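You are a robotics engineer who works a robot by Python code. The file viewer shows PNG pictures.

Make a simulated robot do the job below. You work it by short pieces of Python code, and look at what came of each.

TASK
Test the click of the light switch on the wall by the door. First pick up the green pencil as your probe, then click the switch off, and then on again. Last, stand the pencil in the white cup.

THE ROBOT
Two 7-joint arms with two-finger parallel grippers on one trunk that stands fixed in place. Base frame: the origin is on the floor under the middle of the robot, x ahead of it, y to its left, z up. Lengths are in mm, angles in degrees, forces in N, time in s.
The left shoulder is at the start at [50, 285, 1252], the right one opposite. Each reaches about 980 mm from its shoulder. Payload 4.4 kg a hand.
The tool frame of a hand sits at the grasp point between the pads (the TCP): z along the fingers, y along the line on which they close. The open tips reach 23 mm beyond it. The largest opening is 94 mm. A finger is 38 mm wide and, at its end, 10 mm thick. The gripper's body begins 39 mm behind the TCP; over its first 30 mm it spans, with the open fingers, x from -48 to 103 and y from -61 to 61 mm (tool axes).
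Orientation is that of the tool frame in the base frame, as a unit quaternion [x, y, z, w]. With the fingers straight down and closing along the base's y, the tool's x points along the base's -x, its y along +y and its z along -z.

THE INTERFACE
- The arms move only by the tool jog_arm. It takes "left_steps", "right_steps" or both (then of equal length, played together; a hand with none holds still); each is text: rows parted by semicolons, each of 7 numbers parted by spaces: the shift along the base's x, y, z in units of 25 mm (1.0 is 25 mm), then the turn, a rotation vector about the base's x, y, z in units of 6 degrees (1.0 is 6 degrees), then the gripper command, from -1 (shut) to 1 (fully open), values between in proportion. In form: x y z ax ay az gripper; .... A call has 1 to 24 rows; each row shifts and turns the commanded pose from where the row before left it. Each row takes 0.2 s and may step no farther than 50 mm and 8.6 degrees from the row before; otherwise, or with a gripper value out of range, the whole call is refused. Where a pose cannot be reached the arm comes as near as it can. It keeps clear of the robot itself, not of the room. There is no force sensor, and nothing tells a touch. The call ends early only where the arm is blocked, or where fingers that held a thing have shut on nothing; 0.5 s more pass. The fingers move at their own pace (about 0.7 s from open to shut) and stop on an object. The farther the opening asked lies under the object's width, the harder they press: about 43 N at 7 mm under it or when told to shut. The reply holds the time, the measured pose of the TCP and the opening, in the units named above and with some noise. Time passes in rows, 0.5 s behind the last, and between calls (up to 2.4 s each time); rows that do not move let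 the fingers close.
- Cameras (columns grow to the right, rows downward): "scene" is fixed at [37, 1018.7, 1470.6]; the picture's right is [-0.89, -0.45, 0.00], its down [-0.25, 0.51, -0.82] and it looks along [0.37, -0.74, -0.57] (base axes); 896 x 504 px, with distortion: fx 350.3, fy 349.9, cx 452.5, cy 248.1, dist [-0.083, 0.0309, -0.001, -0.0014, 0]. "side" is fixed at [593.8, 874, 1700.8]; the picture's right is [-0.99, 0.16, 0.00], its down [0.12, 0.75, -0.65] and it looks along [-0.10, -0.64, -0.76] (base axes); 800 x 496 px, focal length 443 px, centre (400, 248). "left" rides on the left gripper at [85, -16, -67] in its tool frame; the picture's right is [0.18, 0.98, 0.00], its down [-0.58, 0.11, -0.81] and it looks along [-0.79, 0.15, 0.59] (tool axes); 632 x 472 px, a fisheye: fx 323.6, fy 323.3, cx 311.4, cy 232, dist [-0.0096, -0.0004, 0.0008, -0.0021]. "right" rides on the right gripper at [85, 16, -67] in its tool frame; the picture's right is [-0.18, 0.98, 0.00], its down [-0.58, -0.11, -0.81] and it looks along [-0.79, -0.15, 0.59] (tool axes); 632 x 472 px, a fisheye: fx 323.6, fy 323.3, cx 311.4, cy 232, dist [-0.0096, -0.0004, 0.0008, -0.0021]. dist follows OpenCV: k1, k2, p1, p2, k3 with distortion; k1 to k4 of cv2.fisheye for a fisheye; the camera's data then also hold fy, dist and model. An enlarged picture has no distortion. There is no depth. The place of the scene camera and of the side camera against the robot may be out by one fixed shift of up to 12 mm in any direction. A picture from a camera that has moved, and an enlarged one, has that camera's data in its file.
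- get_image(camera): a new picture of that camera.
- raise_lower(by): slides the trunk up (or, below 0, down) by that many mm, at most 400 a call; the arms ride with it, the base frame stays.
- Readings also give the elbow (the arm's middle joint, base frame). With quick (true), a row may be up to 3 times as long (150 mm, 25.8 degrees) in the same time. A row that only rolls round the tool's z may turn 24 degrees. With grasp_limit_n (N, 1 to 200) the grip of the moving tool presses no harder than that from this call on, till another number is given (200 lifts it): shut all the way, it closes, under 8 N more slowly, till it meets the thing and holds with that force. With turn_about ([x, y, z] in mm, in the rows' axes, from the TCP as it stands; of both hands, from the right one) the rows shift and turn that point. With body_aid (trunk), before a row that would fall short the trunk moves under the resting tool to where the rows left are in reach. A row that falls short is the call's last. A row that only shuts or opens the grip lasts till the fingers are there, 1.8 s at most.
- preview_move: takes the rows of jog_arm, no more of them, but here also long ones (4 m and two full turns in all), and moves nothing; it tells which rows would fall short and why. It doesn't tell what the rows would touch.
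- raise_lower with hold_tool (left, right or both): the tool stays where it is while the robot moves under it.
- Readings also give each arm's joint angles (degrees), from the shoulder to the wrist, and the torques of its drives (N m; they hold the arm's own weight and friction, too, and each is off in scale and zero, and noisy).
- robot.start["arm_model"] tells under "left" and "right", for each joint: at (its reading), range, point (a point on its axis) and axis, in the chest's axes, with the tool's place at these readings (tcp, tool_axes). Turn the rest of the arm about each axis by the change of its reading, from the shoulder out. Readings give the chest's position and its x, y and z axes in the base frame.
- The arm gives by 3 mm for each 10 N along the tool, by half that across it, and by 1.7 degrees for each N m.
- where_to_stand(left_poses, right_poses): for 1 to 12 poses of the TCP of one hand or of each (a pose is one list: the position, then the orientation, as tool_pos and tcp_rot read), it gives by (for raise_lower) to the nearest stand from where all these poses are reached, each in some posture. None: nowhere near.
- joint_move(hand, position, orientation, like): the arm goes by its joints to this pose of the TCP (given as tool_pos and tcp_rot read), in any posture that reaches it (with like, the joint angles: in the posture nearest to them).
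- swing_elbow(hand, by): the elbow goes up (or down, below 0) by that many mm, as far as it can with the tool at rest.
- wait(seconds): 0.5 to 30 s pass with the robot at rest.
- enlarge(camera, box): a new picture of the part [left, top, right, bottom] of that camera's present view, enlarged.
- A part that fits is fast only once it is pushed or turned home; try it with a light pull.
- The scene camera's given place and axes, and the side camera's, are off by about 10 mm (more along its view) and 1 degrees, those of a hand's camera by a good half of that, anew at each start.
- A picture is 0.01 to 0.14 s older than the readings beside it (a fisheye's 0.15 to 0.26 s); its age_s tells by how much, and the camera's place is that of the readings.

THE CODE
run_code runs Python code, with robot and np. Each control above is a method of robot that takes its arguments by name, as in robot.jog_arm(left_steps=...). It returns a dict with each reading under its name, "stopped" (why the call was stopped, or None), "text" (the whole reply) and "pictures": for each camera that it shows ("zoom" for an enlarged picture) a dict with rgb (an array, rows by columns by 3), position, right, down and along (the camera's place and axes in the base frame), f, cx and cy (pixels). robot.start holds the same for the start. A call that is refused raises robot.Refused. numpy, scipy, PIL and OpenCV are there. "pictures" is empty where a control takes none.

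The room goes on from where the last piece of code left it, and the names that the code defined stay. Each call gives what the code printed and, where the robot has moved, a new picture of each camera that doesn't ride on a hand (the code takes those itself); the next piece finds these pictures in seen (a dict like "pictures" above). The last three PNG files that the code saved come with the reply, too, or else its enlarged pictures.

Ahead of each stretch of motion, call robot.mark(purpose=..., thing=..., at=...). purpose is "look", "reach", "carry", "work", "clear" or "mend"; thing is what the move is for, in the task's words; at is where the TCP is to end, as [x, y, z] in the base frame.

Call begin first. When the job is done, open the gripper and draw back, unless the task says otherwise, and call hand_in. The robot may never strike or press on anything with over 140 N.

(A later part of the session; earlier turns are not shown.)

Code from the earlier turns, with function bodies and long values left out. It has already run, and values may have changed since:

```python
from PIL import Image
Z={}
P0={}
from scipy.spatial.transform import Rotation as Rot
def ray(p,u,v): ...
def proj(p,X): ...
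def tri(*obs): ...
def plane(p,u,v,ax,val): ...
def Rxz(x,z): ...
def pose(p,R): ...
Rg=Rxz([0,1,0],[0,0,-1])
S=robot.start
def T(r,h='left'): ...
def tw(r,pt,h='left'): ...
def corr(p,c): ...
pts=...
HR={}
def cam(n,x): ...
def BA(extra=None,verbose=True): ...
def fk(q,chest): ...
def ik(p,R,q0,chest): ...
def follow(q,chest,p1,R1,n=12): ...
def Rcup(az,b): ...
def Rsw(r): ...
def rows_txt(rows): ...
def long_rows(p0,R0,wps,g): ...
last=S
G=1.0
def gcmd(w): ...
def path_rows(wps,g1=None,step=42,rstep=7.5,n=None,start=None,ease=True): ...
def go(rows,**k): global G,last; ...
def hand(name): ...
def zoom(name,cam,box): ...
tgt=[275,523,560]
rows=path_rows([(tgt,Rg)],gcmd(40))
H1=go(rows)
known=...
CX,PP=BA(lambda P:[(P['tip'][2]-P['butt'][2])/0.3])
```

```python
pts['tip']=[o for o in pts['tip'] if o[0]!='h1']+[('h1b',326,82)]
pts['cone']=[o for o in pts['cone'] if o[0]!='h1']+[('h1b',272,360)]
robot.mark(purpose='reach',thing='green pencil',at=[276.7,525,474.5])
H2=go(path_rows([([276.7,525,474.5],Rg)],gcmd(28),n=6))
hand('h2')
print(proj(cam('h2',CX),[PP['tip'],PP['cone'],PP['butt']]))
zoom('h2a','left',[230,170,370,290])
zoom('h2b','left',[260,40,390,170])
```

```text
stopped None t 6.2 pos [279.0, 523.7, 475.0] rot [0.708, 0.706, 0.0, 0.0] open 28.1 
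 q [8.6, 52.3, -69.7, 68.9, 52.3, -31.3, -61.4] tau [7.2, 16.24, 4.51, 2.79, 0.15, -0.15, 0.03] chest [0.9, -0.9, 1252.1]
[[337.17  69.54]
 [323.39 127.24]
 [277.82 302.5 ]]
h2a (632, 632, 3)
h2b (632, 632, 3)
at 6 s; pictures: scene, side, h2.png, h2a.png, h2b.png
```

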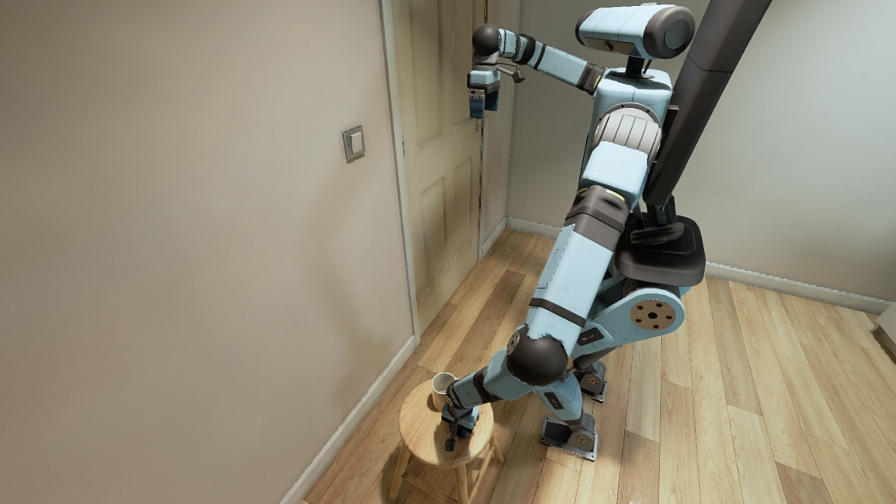

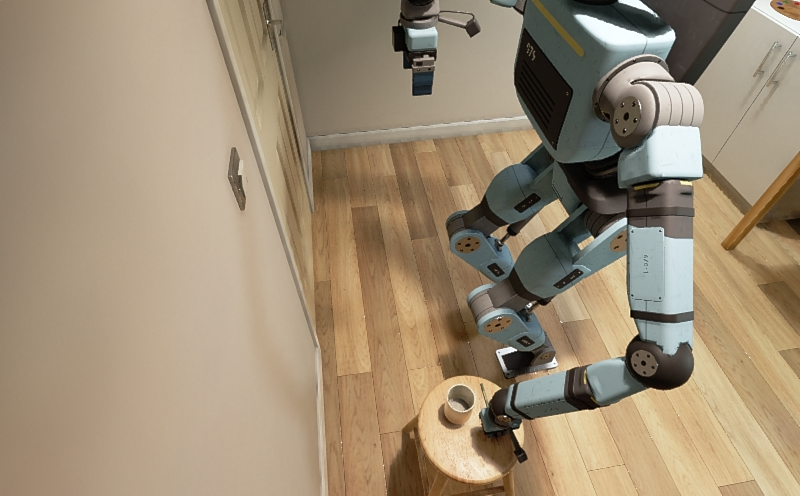

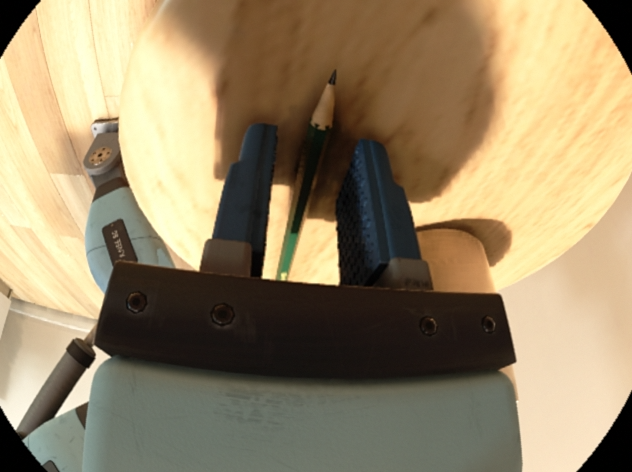

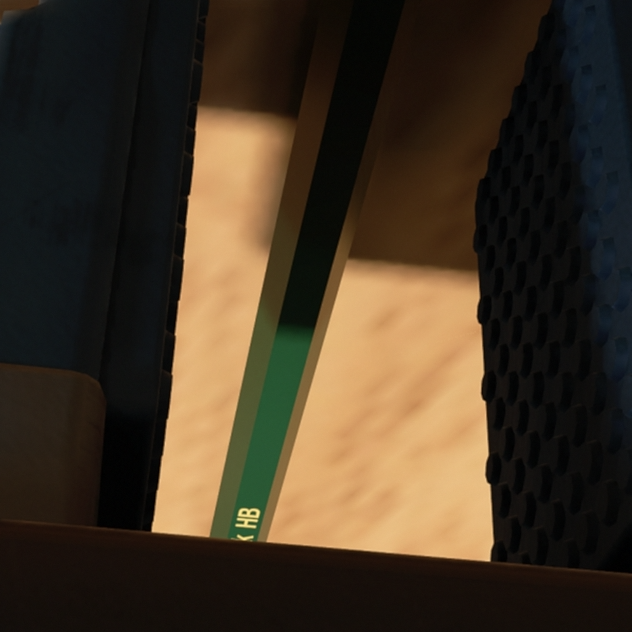

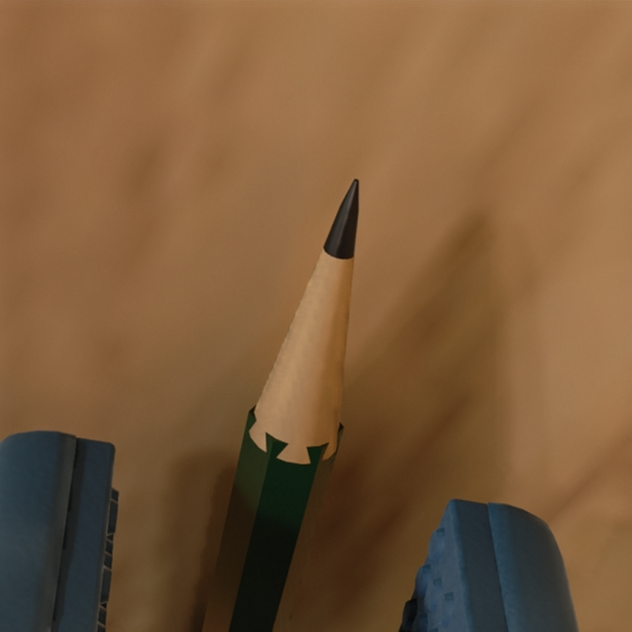

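```python
r=robot.get_image(camera='left');print(r['text'])
pts['tip']+=[('h2b',357,179)];pts['cone']+=[('h2b',296,432)]
# pad face lies ~1.2 mm behind the nubs
known=[k for k in known if k[0]!='h1a']+[('h1a',tw(H1,[19,-21.1,23]),133,186),('h1a',tw(H1,[19,21.1,23]),480,244),('h1a',tw(H1,[-19,21.1,23]),399,426),('h2b',tw(H2,[19,-15.1,23]),114,443),('h2b',tw(H2,[19,15.1,23]),450,500)]
CX,PP=BA(lambda P:[(P['tip'][2]-P['butt'][2])/0.3,(P['tip'][2]-P['cone'][2])/0.3])
print(tri((Z['h1b'],326,82),(Z['h2b'],357,179)),tri((Z['h1b'],272,360),(Z['h2b'],296,432)))
print(plane(Z['h2b'],114,443,2,452),plane(Z['h2b'],450,500,2,452))
o,d1=ray(Z['h2b'],248,415);o,d2=ray(Z['h2b'],343,430);print('dia',np.linalg.norm(d1-d2)*np.linalg.norm(PP['cone']-cam('h2b',CX)['position']))
```

```text
taken
cost 27.699200020621564 [ 9.99 -3.17 -8.51 -0.4  -0.81  0.15] [ 1.64  5.61 -1.46  0.36 -0.07 -0.16] [ 0.91  1.51 -4.16  0.01 -0.3  -0.  ]
tip [277.3  568.62 452.32] [0.5  0.78 1.47]
butt [277.03 393.02 452.37] [0.67 1.18 1.48]
cone [277.48 546.72 452.33] [0.53 0.88 1.49]
rim [364.18 458.5  543.37] [0.72 1.31 2.35]
rt+ [ 781.26  223.5  1170.25] [1.38 2.19 1.44]
rt- [ 780.81  180.75 1171.11] [1.4  2.33 1.47]
rb+ [ 787.55  223.39 1116.13] [1.37 2.15 1.53]
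rb- [ 787.57  179.83 1116.8 ] [1.39 2.3  1.57]
scr+ [ 790.86  233.15 1144.18] [1.39 2.15 1.49]
(array([275.95, 568.65, 449.18]), [0.2, 0.2]) (array([276.14, 547.09, 448.1 ]), [0.2, 0.2])
[260.83 545.93 452.  ] [289.67 545.54 452.  ]
dia 8.185827761107047
at 6 s; pictures: none, as the robot has not moved
```

```python
def toolplane(p,r,u,v,z=23):
    o,d=ray(p,u,v);P,R=T(r);o=R.inv().apply(o-P);d=R.inv().apply(d);return o+d*(z-o[2])/d[2],o
for n,r,a,b in [('h1a',H1,(133,186),(480,244)),('h2b',H2,(114,443),(450,500))]:
    A,o=toolplane(Z[n],r,*a);B,_=toolplane(Z[n],r,*b);print(n,A,B,B[1]-A[1],r['left_opening'],o)
im=Image.fromarray(P0['left']['rgb'])
c=Image.new('RGB',(1000,500));c.paste(im.crop((160,100,210,150)).resize((500,500),Image.BICUBIC),(0,0));c.paste(im.crop((420,140,470,190)).resize((500,500),Image.BICUBIC),(500,0));c.save('c.png')
A,o=toolplane(P0['left'],S,185,116.5);B,_=toolplane(P0['left'],S,440,155.5);print(A,B,B[1]-A[1],o)
zoom('sc_g2','scene',[435,405,495,455])
```

```text
h1a [ 20.83 -21.6   23.  ] [20.45 19.06 23.  ] 40.654313758061164 40.1 [ 84.7 -16.  -67.3]
h2b [ 22.17 -18.23  23.  ] [21.87 10.6  23.  ] 28.834068287016507 28.1 [ 85.65 -18.74 -66.9 ]
[ 21.43 -46.35  23.  ] [20.77 47.2  23.  ] 93.55193587358104 [ 85.22 -14.46 -67.57]
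sc_g2 (506, 896, 3)
at 6 s; pictures: c.png, sc_g2.png
```

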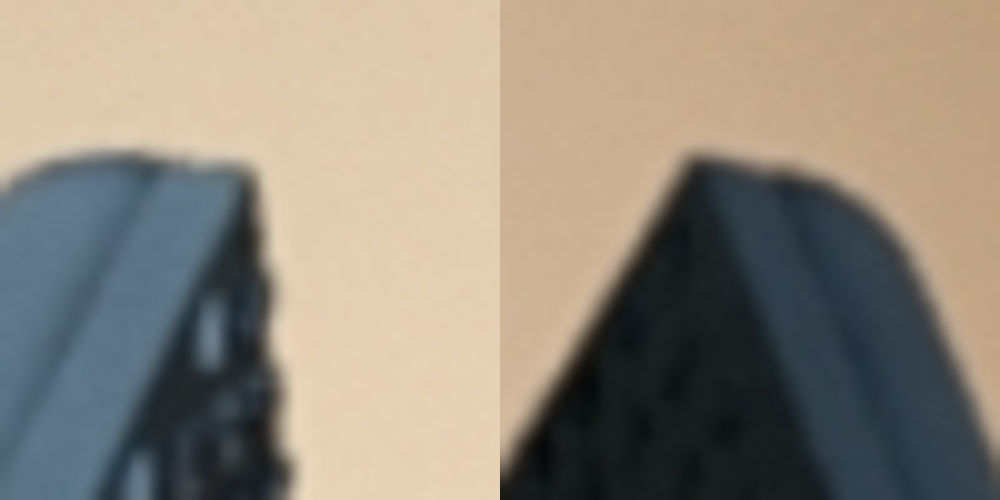

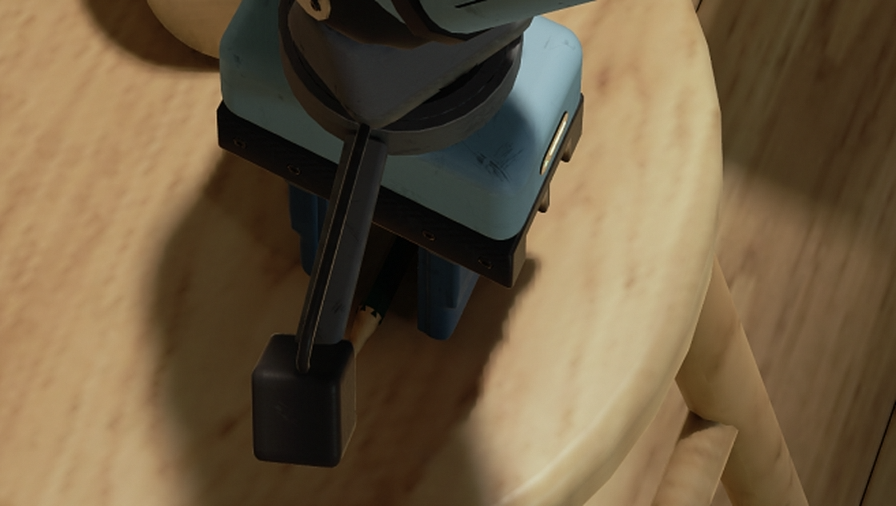

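```python
robot.mark(purpose='reach',thing='green pencil',at=[277.5,524,471.5])
H3=go([np.r_[0.6/25,0,-3.6/25,0,0,0,G],np.r_[0,0,0,0,0,0,-1]])
hand('h3');zoom('h3b','left',[260,40,390,170])
def camT(p):
    M=np.stack([p['right'],p['down'],p['along']],1)
    R=Rot.from_matrix(M@CM.T);return p['position']-R.apply([85,-16,-67]),R
CM=Rg.inv().as_matrix()@np.stack([Z['h1'][k] for k in['right','down','along']],1)
for n in ['h1','h1a','h2','h2b','h3']: print(n,Z[n]['position'])
```

```text
stopped None t 7.1 pos [278.8, 524.4, 472.5] rot [0.707, 0.707, 0.001, 0.0] open 6.3 
 q [8.7, 51.8, -69.7, 68.1, 52.5, -31.2, -61.8] tau [7.74, 15.09, 3.54, 2.38, 0.17, 0.09, 0.0] chest [0.7, -1.1, 1252.1]
h3b (632, 632, 3)
h1 [257.7 608.7 626.4]
h1a [257.7 608.7 626.4]
h2 [260.5 609.4 541.9]
h2b [260.5 609.4 541.9]
h3 [263.2 610.2 540. ]
at 7 s; pictures: scene, side, h3.png, h3b.png
```

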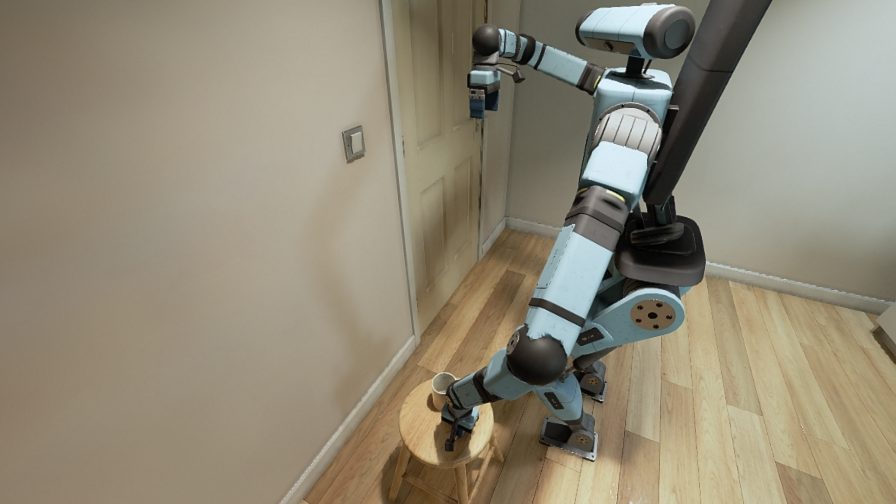

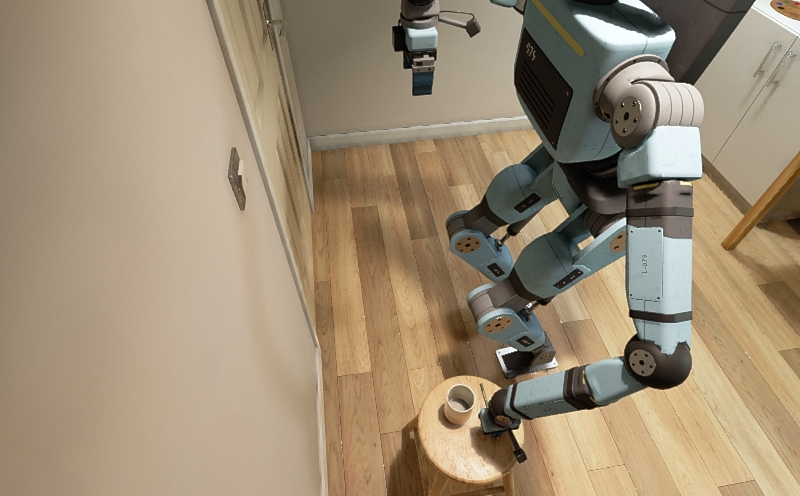

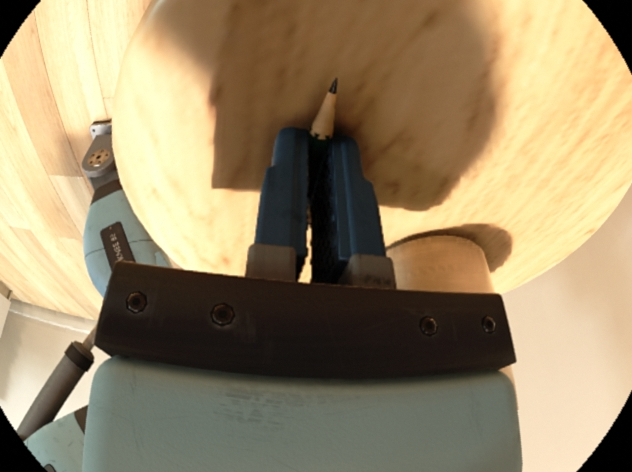

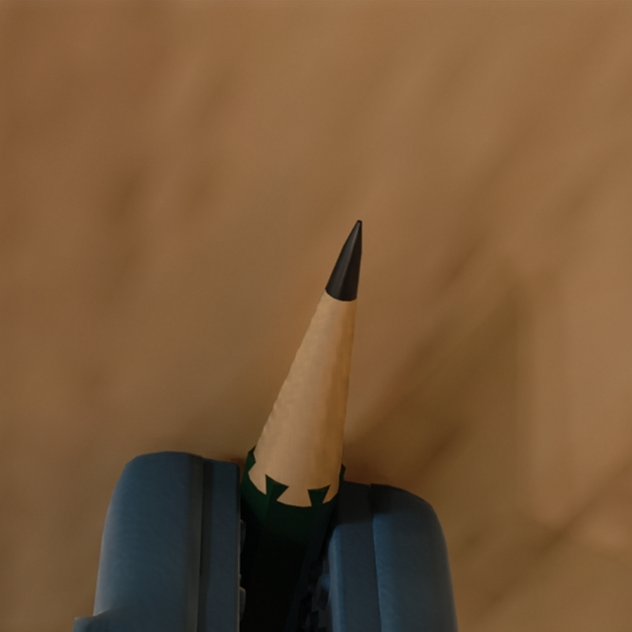

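```python
CMD=(np.array([278.3,524.3,471.6]),Rg)
def move(wps,g1=None,**k):
    global CMD
    rows=path_rows(wps,g1,start=CMD,**k)
    t=robot.preview_move(left_steps=rows_txt(rows))['text'];print(len(rows),t)
    assert 'every row is in reach' in t
    r=go(rows);CMD=(np.array(wps[-1][0],float),wps[-1][1]);print(' cmd',CMD[0]);return r
BUTT=np.array([-131,0,20.5])
Rp=Rsw(20)
pre=np.array([755,202,1162])-Rp.apply(BUTT)
robot.mark(purpose='carry',thing='green pencil to the light switch',at=pre.tolist())
H4=move([([278,524,560],Rg),([290,513,625],Rot.from_euler('z',5,degrees=True)*Rg),(pre,Rp)],-1)
hand('h4');zoom('sc_4','scene',[320,110,430,180]);zoom('si_4','side',[215,130,345,215])
```

```text
22 every row is in reach
stopped None t 12.0 pos [625.5, 209.8, 1181.2] rot [0.001, 0.985, -0.174, 0.004] open 6.3 
 q [70.3, 36.5, -50.0, 95.7, 88.0, -102.5, 54.2] tau [24.33, 2.16, 10.47, 1.79, 0.26, 0.24, 0.05] chest [0.7, -0.9, 1251.4]
 cmd [ 624.    209.01 1181.26]
sc_4 (506, 896, 3)
si_4 (496, 800, 3)
at 12 s; pictures: scene, side, h4.png, sc_4.png, si_4.png
```

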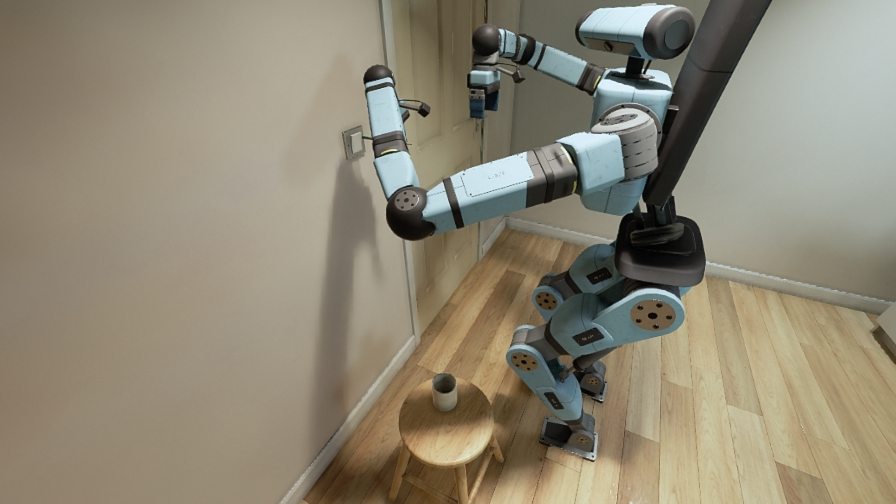

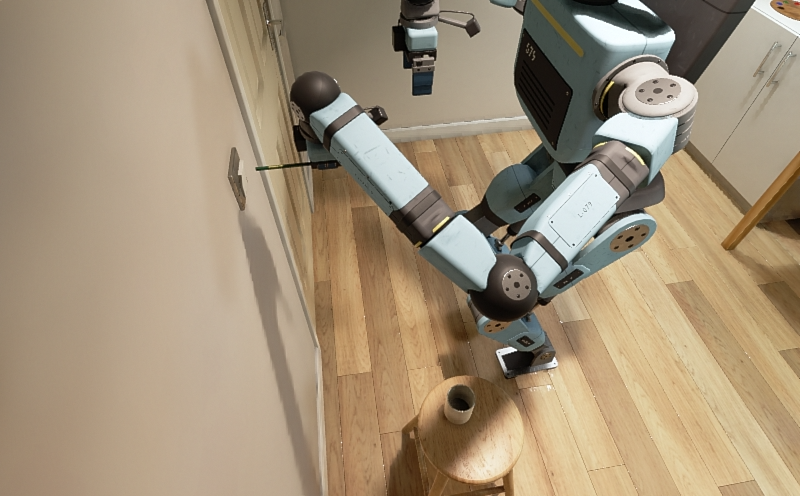

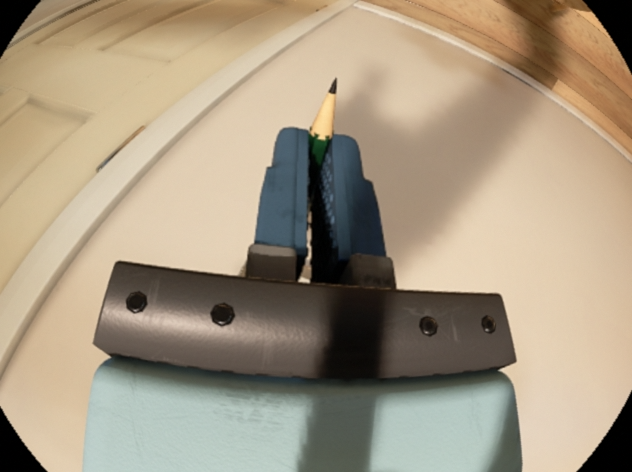

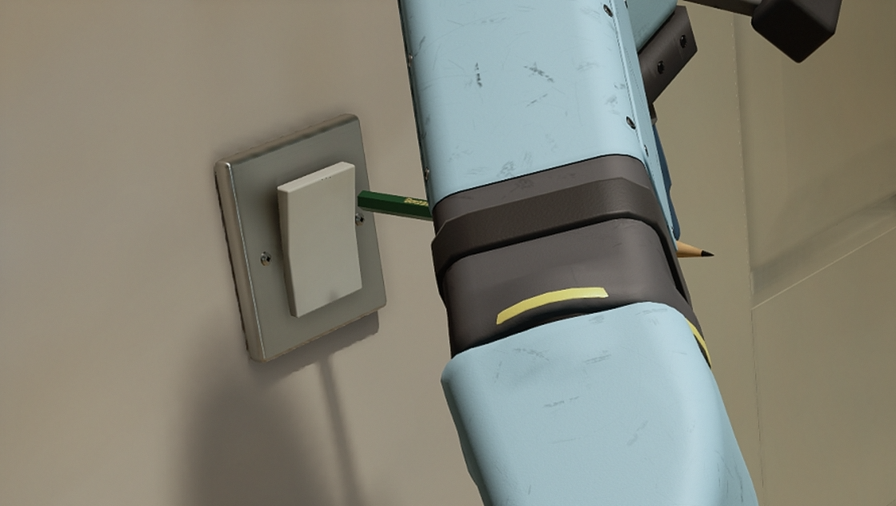

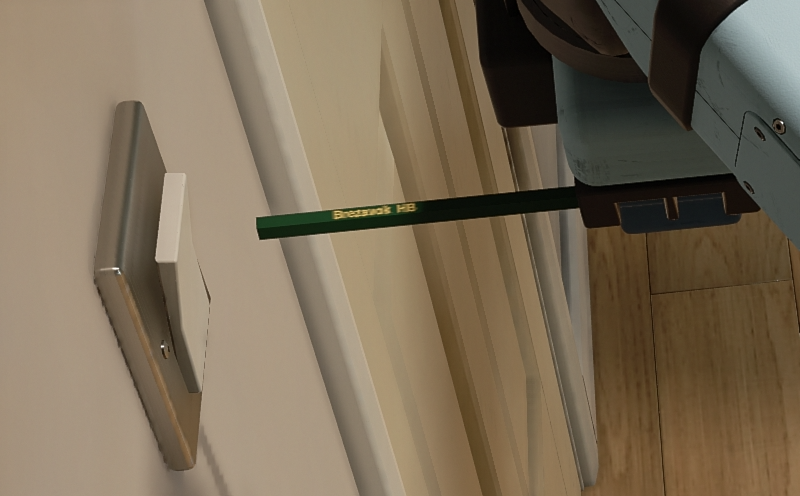

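```python
def tri2(*o): return tri(*[(cam(n,CX),u,v) for n,u,v in o])
print('butt',tri2(('sc_4',360,199),('si_4',257.5,228)))
print('rt+',tri2(('sc_4',289,191),('si_4',177,262)),'rt-',tri2(('sc_4',354,165),('si_4',185,174)))
print('rb+',tri2(('sc_4',299,316),('si_4',201,392)),'rb-',tri2(('sc_4',362,287),('si_4',209,302)))
print('tip',plane(cam('sc_4',CX),714,254,1,202))
for n,l in [('si_4',[(177,262),(183,305),(188,335),(193,360),(201,392),(156,262),(190,391)]),('si_sw',[(427,231),(434,280),(440,312),(456,378),(404,230),(443,378)])]:
    for u,v in l: print(n,u,v,plane(cam(n,CX),u,v,1,223.5))
zoom('si_4b','side',[222,150,262,205]);zoom('sc_4b','scene',[338,124,378,164])
print(seen['scene']['rgb'].mean(),seen['side']['rgb'].mean())
```

```text
butt (array([ 758.38,  205.64, 1165.87]), [0.3, 0.3])
rt+ (array([ 780.59,  223.93, 1170.93]), [0.2, 0.2]) rt- (array([ 781.01,  180.77, 1171.02]), [0.1, 0.1])
rb+ (array([ 787.6 ,  223.23, 1116.2 ]), [0.2, 0.2]) rb- (array([ 787.68,  179.85, 1116.58]), [0.3, 0.3])
tip [ 584.43  202.   1163.89]
si_4 177 262 [ 780.85  223.5  1170.33]
si_4 183 305 [ 783.6   223.5  1153.09]
si_4 188 335 [ 785.34  223.5  1140.69]
si_4 193 360 [ 786.56  223.5  1130.1 ]
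si_4 201 392 [ 787.66  223.5  1116.17]
si_4 156 262 [ 786.99  223.5  1171.17]
si_4 190 391 [ 790.93  223.5  1117.1 ]
si_sw 427 231 [ 781.24  223.5  1170.29]
si_sw 434 280 [ 783.97  223.5  1152.94]
si_sw 440 312 [ 785.43  223.5  1141.25]
si_sw 456 378 [ 787.55  223.5  1116.17]
si_sw 404 230 [ 787.08  223.5  1171.43]
si_sw 443 378 [ 791.07  223.5  1116.7 ]
si_4b (496, 800, 3)
sc_4b (506, 896, 3)
131.5990557681406 142.90755880376344
at 12 s; pictures: si_4b.png, sc_4b.png
```

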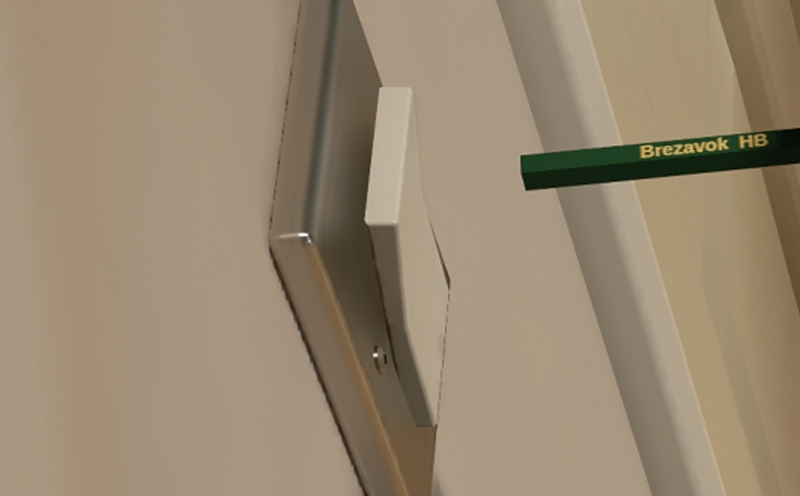

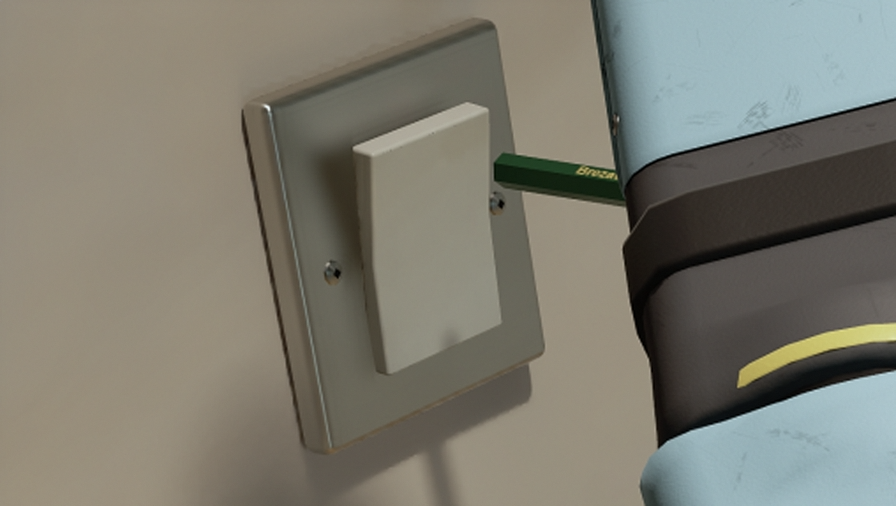

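```python
OFF=np.array([758.4,205.6,1165.9])-CMD[0]
def steps(ps,g=-1):
    global CMD
    rows=[];p0=CMD[0]
    for p in ps:
        p=np.array(p,float);rows.append(np.r_[(p-p0)/25,0,0,0,g]);p0=p
    r=go(rows);CMD=(p0,CMD[1]);print(' cmd',p0);return r
B=lambda x,y,z: np.array([x,y,z])-OFF
robot.mark(purpose='work',thing='light switch: click off with the green pencil',at=B(787.6,202,1162).tolist())
H5=steps([B(767,203.5,1163.5),B(775,202,1162),B(780,202,1162),B(783,202,1162),B(785.5,202,1162),B(787.6,202,1162)])
hand('h5');zoom('si_5b','side',[222,150,262,205]);zoom('sc_5b','scene',[338,124,378,164])
```

```text
stopped None t 13.5 pos [652.4, 206.8, 1176.2] rot [0.0, 0.985, -0.174, 0.002] open 6.3 
 q [71.4, 34.0, -50.8, 90.0, 86.6, -102.2, 51.0] tau [26.91, 1.31, 9.66, 2.21, -0.05, 0.57, 0.04] chest [-1.1, 0.3, 1251.7]
 cmd [ 653.2   205.41 1177.36]
si_5b (496, 800, 3)
sc_5b (506, 896, 3)
at 14 s; pictures: scene, side, h5.png, si_5b.png, sc_5b.png
```

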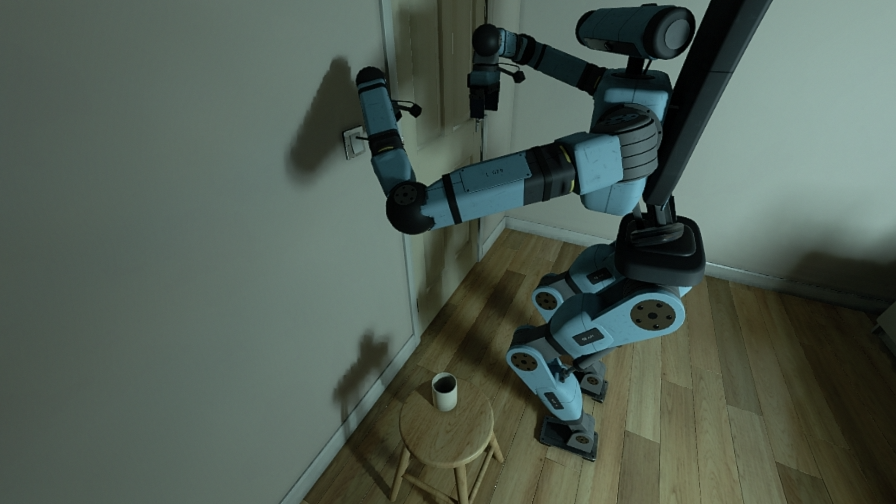

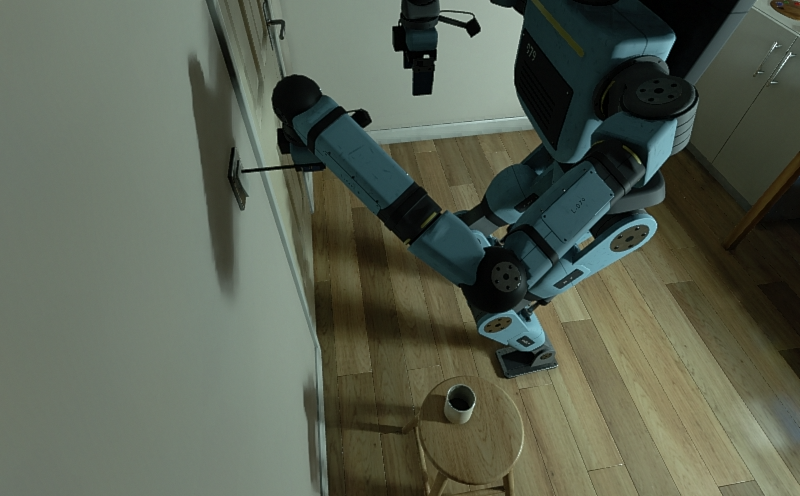

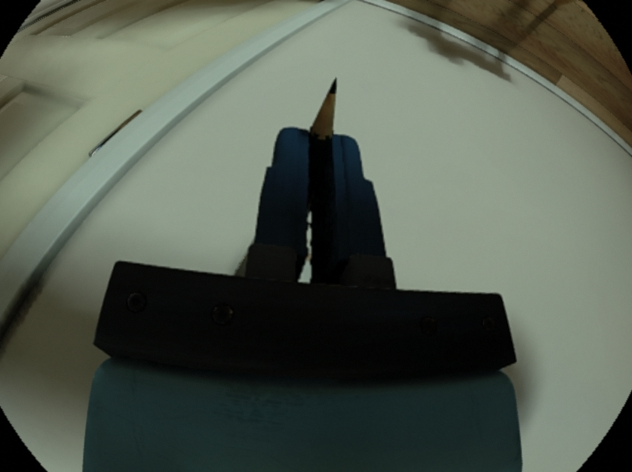

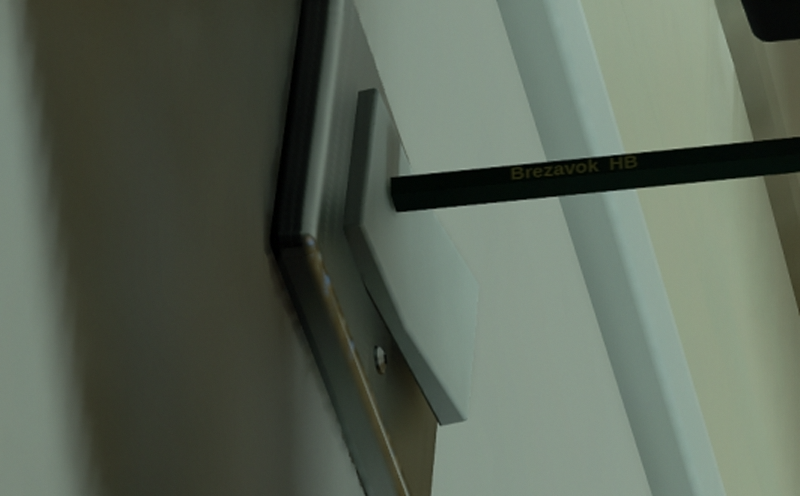

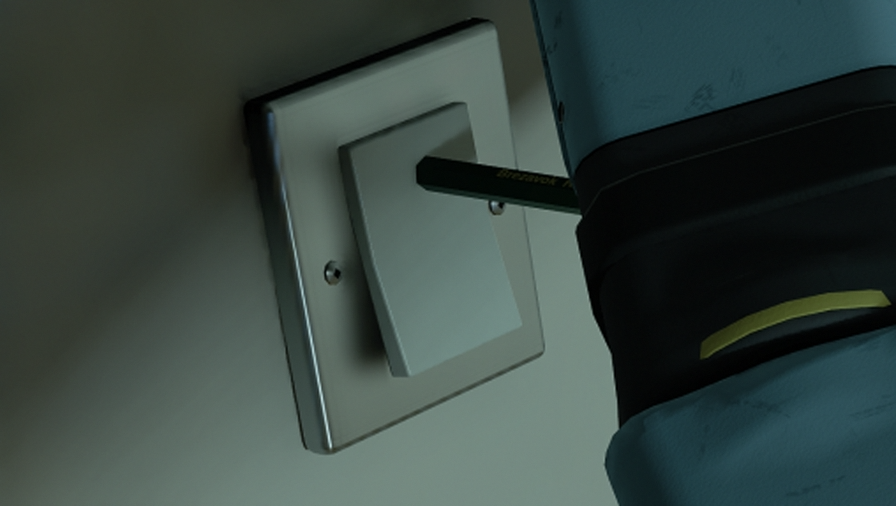

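```python
print('butt',tri2(('sc_5b',423,173),('si_5b',393,195)),'rb+',tri2(('sc_5b',411,376),('si_5b',466,421)),'rt+',tri2(('sc_5b',349,148),('si_5b',361,228)))
robot.mark(purpose='work',thing='light switch: click on with the green pencil',at=B(787.4,202,1125).tolist())
H6=steps([B(777,202,1162),B(769,202,1153),B(768,202,1135),B(773,202,1125)])
zoom('si_6b','side',[222,150,262,205]);zoom('sc_6b','scene',[338,124,378,164])
```

```text
butt (array([ 786.13,  201.48, 1160.18]), [0.2, 0.2]) rb+ (array([ 781.19,  223.26, 1116.47]), [0.2, 0.2]) rt+ (array([ 787.61,  224.48, 1171.6 ]), [0.3, 0.3])
stopped None t 14.6 pos [640.2, 205.0, 1139.6] rot [0.0, 0.985, -0.174, 0.003] open 6.3 
 q [67.4, 35.7, -51.2, 93.6, 84.9, -99.5, 51.3] tau [24.63, 3.21, 10.1, 3.05, 0.31, 0.14, 0.09] chest [-0.0, 0.4, 1251.6]
 cmd [ 638.6   205.41 1140.36]
si_6b (496, 800, 3)
sc_6b (506, 896, 3)
at 15 s; pictures: scene, side, si_6b.png, sc_6b.png
```

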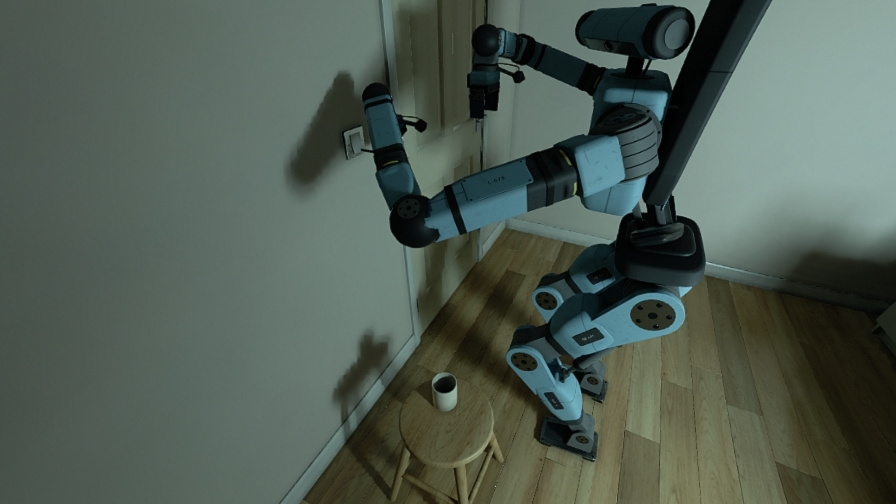

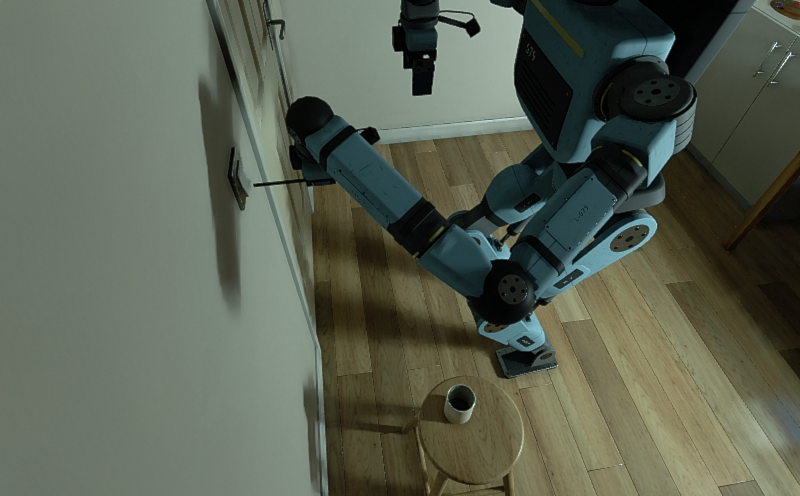

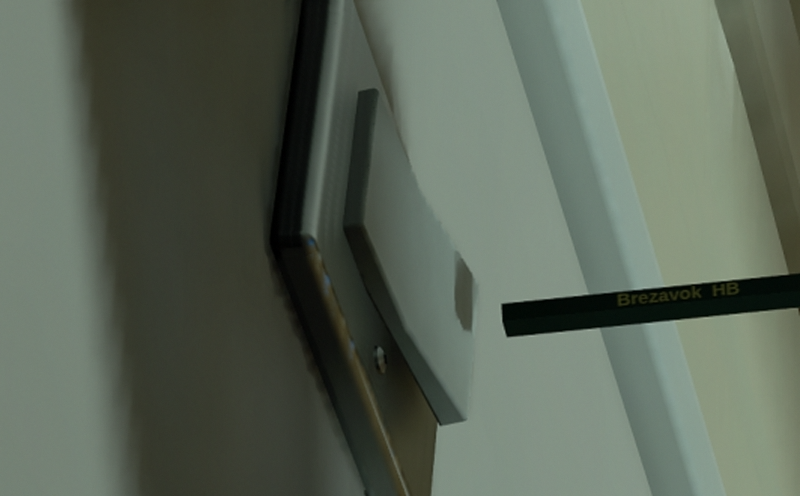

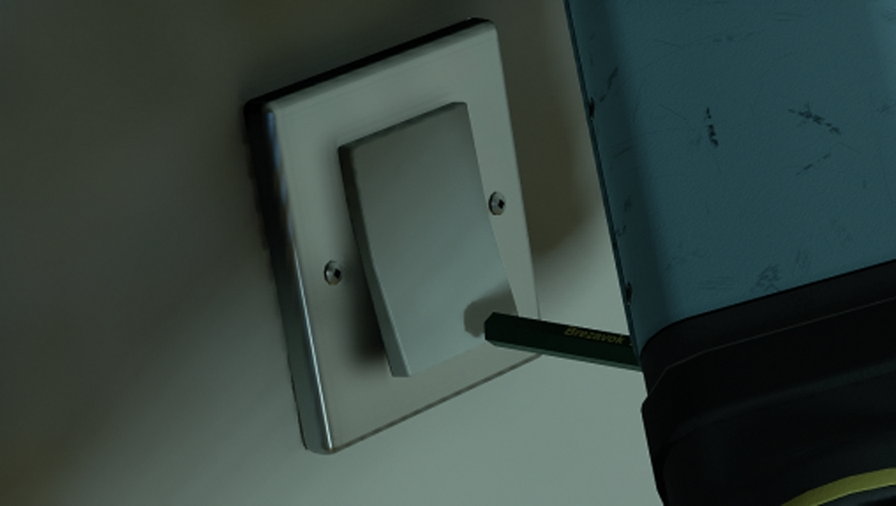

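```python
b6,e=tri2(('sc_6b',489,329),('si_6b',504,321));print(b6,e)
OFF=b6-CMD[0]
assert np.linalg.norm(b6-[773,202,1125])<5
robot.mark(purpose='work',thing='light switch: click on with the green pencil',at=B(787,202,1125).tolist())
H7=steps([B(779,202,1125),B(782.5,202,1125),B(785,202,1125),B(787,202,1125)])
hand('h7');zoom('si_7b','side',[222,150,262,205]);zoom('sc_7b','scene',[338,124,378,164])
```

```text
[ 772.91  201.31 1123.3 ] [0.4, 0.4]
stopped None t 15.8 pos [653.9, 206.0, 1141.9] rot [0.0, 0.985, -0.174, 0.003] open 6.3 
 q [68.3, 34.6, -51.4, 90.7, 84.6, -99.7, 49.8] tau [26.26, 2.56, 10.28, 2.71, -0.05, 0.75, -0.06] chest [-1.5, 1.4, 1250.6]
 cmd [ 652.69  206.1  1142.06]
si_7b (496, 800, 3)
sc_7b (506, 896, 3)
at 16 s; pictures: scene, side, h7.png, si_7b.png, sc_7b.png
```

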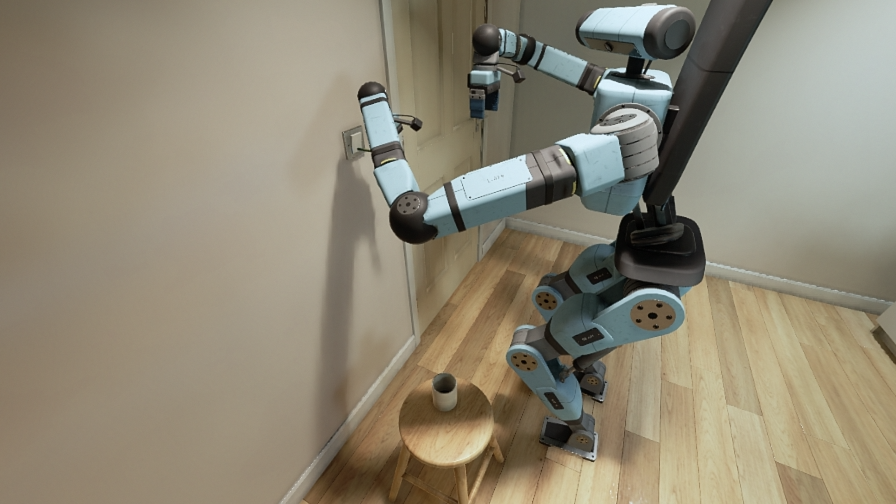

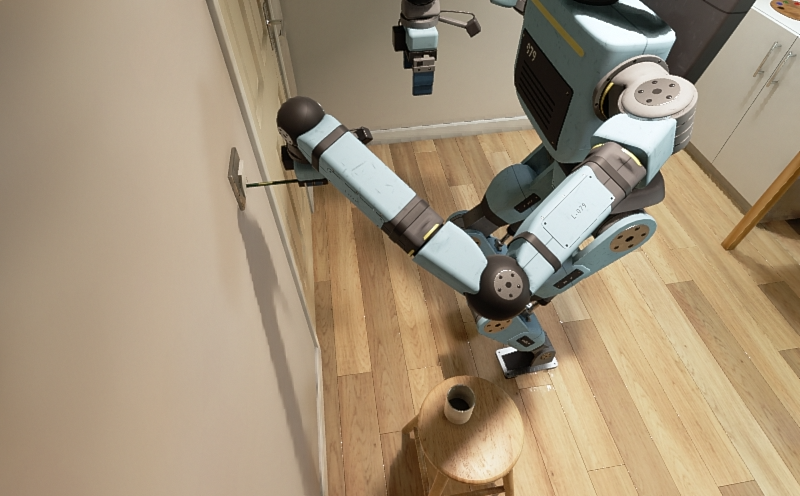

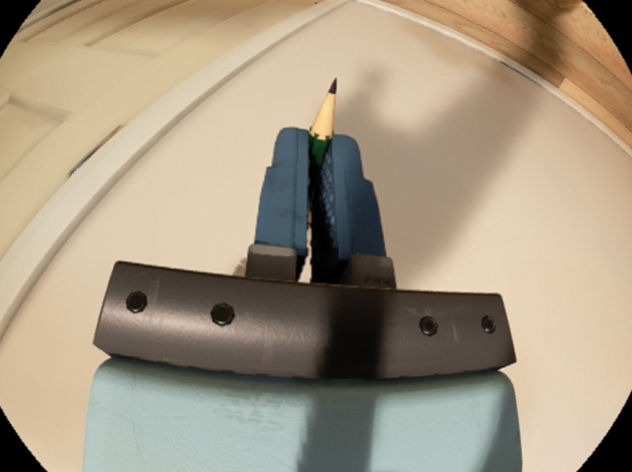

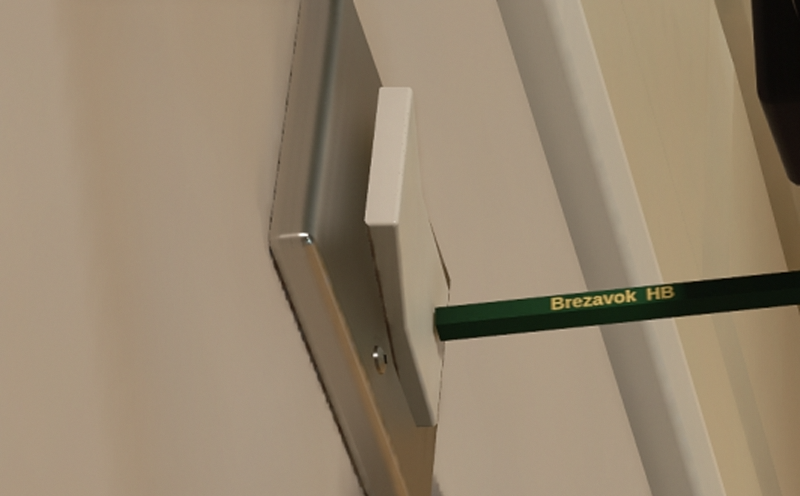

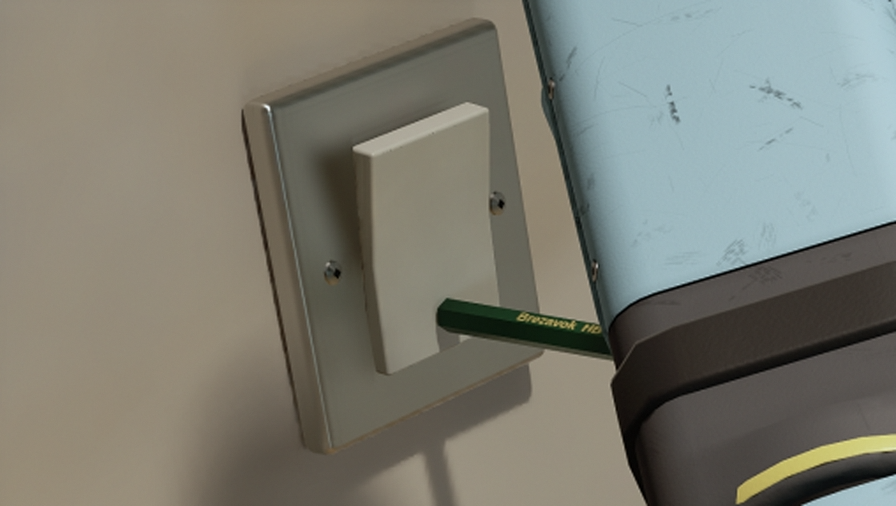

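```python
def circ(n,uv,z):
    X=np.array([plane(cam(n,CX),u,v,2,z)[:2] for u,v in uv])
    s=np.linalg.lstsq(np.c_[2*X,np.ones(len(X))],(X**2).sum(1),rcond=None)[0];return s[:2],round(float(np.sqrt(s[2]+s[:2]@s[:2])),1)
print('outer',circ('si_st',[(304,110),(360,58),(423,120),(366,175)],543.4),circ('sc_st',[(367,103),(422,55),(477,103),(422,153)],543.4))
print('inner',circ('si_g1',[(23,70),(197,88),(112,171),(60,152),(170,145)],543.4))
for z in [449,452,455,458,461]:
    X=np.array([plane(cam('si_g1',CX),u,v,2,z)[:2] for u,v in [(30,104),(80,86),(130,101),(165,145)]]);print(z,np.linalg.norm(X-[364.2,458.5],axis=1))
for z in [446,449,452]:
    X=np.array([plane(cam('si_g1',CX),u,v,2,z)[:2] for u,v in [(30,235),(92,260),(150,241)]]);print('base',z,np.linalg.norm(X-[364.2,458.5],axis=1))
for az in [-60,-45,-30,-15]:
    Rc=Rcup(az,12);a=np.array([364,458.5,575])-Rc.apply(BUTT);b=np.array([364,458.5,457])-Rc.apply(BUTT)
    w=[(CMD[0]+[-45,10,-5],Rp),(a,Rc),(b,Rc)]
    print(az,robot.preview_move(left_steps=rows_txt(long_rows(*CMD,w,-1)))['text'])
    ch=np.array([0,0,1252]);q=follow(np.array(last['left_joint angles']),ch,a,Rc);follow(q,ch,b,Rc,3)
```

```text
outer (array([363.81, 458.09]), 38.1) (array([364.36, 458.2 ]), 38.1)
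inner (array([364.22, 457.15]), 34.7)
449 [36.45 37.18 37.45 36.67]
452 [35.74 36.   36.25 35.89]
455 [35.05 34.83 35.06 35.13]
458 [34.39 33.66 33.86 34.39]
461 [33.76 32.5  32.67 33.69]
base 446 [35.95 35.77 37.44]
base 449 [36.91 36.77 37.91]
base 452 [37.87 37.78 38.41]
-60 every row is in reach
  q [-20.  49. -14.  83. 149. -55.  55.] err 0.0 margin 15 elbow [-29. 600. 985.]
  q [ -8.  38. -20.  57. 145. -66.  46.] err 0.0 margin 17 elbow [ 21. 537. 917.]
-45 every row is in reach
  q [-27.  41.  -3.  88. 146. -45.  58.] err 0.0 margin 18 elbow [-78. 560. 961.]
  q [-15.  32.  -8.  63. 144. -56.  47.] err 0.0 margin 19 elbow [-25. 504. 901.]
-30 every row is in reach
  q [-31.  31.   5.  92. 141. -34.  61.] err 0.0 margin 22 elbow [-117.  502.  933.]
  q [-20.  23.   3.  68. 141. -47.  49.] err 0.0 margin 23 elbow [-61. 451. 882.]
-15 every row is in reach
  q [-32.  20.  11.  96. 134. -25.  64.] err 0.0 margin 23 elbow [-141.  431.  907.]
  q [-21.  12.  14.  73. 136. -39.  49.] err 0.0 margin 28 elbow [-80. 380. 863.]
at 16 s; pictures: scene, side
```

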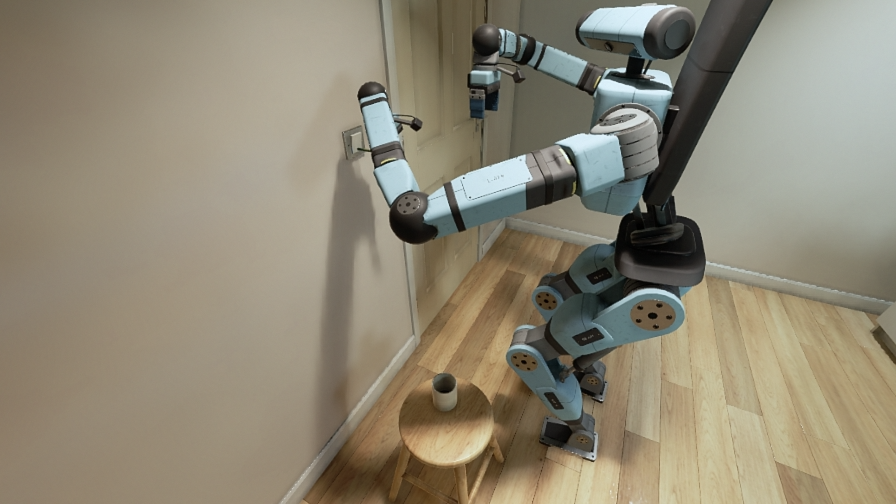

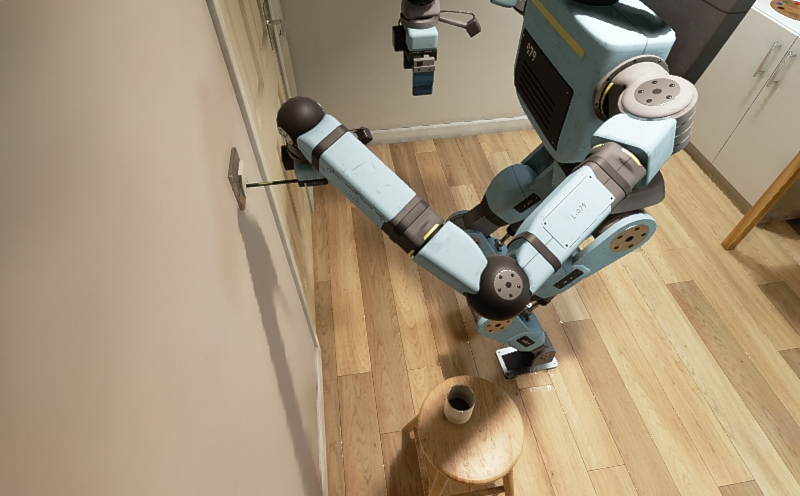

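```python
BUTT=np.array([-131.5,0,19.5]);az=-38;Rc=Rcup(az,19);hh=np.array([np.cos(np.radians(az)),np.sin(np.radians(az)),0])
C=np.array([364.1,458.1,0])
above=C+4*hh+[0,0,570]-Rc.apply(BUTT);down=C-4*hh+[0,0,457.5]-Rc.apply(BUTT)
w=(Rc*Rp.inv()).as_rotvec();Ri=lambda t:Rot.from_rotvec(w*t)*Rp
robot.mark(purpose='carry',thing='green pencil to the white cup',at=down.tolist())
H8=move([(CMD[0]+[-25,0,0],Rp),(CMD[0]+[-60,25,-25],Ri(.04)),(above+[8,-8,65],Ri(.95)),(above,Rc)],-1)
hand('h8');zoom('si_8','side',[420,345,520,435]);zoom('sc_8','scene',[405,335,495,420])
for n in ['si_8','sc_8']: print(n,proj(cam(n,CX),[CMD[0]+Rc.apply(BUTT),CMD[0]+Rc.apply([44,0,19.5]),C+[0,0,543.4]]))
```

```text
22 every row is in reach
stopped None t 20.5 pos [387.9, 441.0, 699.9] rot [0.77, -0.266, 0.548, 0.189] open 6.3 
 q [-26.6, 41.5, -6.1, 91.7, 140.5, -30.4, 64.5] tau [1.22, 13.18, 5.55, 7.76, 0.48, -0.59, 0.08] chest [0.1, -0.6, 1253.3]
 cmd [386.46 440.63 700.68]
si_8 (496, 800, 3)
sc_8 (506, 896, 3)
si_8 [[348.65 266.1 ]
 [266.83  51.28]
 [350.5  291.73]]
sc_8 [[409.88 243.9 ]
 [354.26 -57.85]
 [414.23 281.73]]
at 21 s; pictures: scene, side, h8.png, si_8.png, sc_8.png
```

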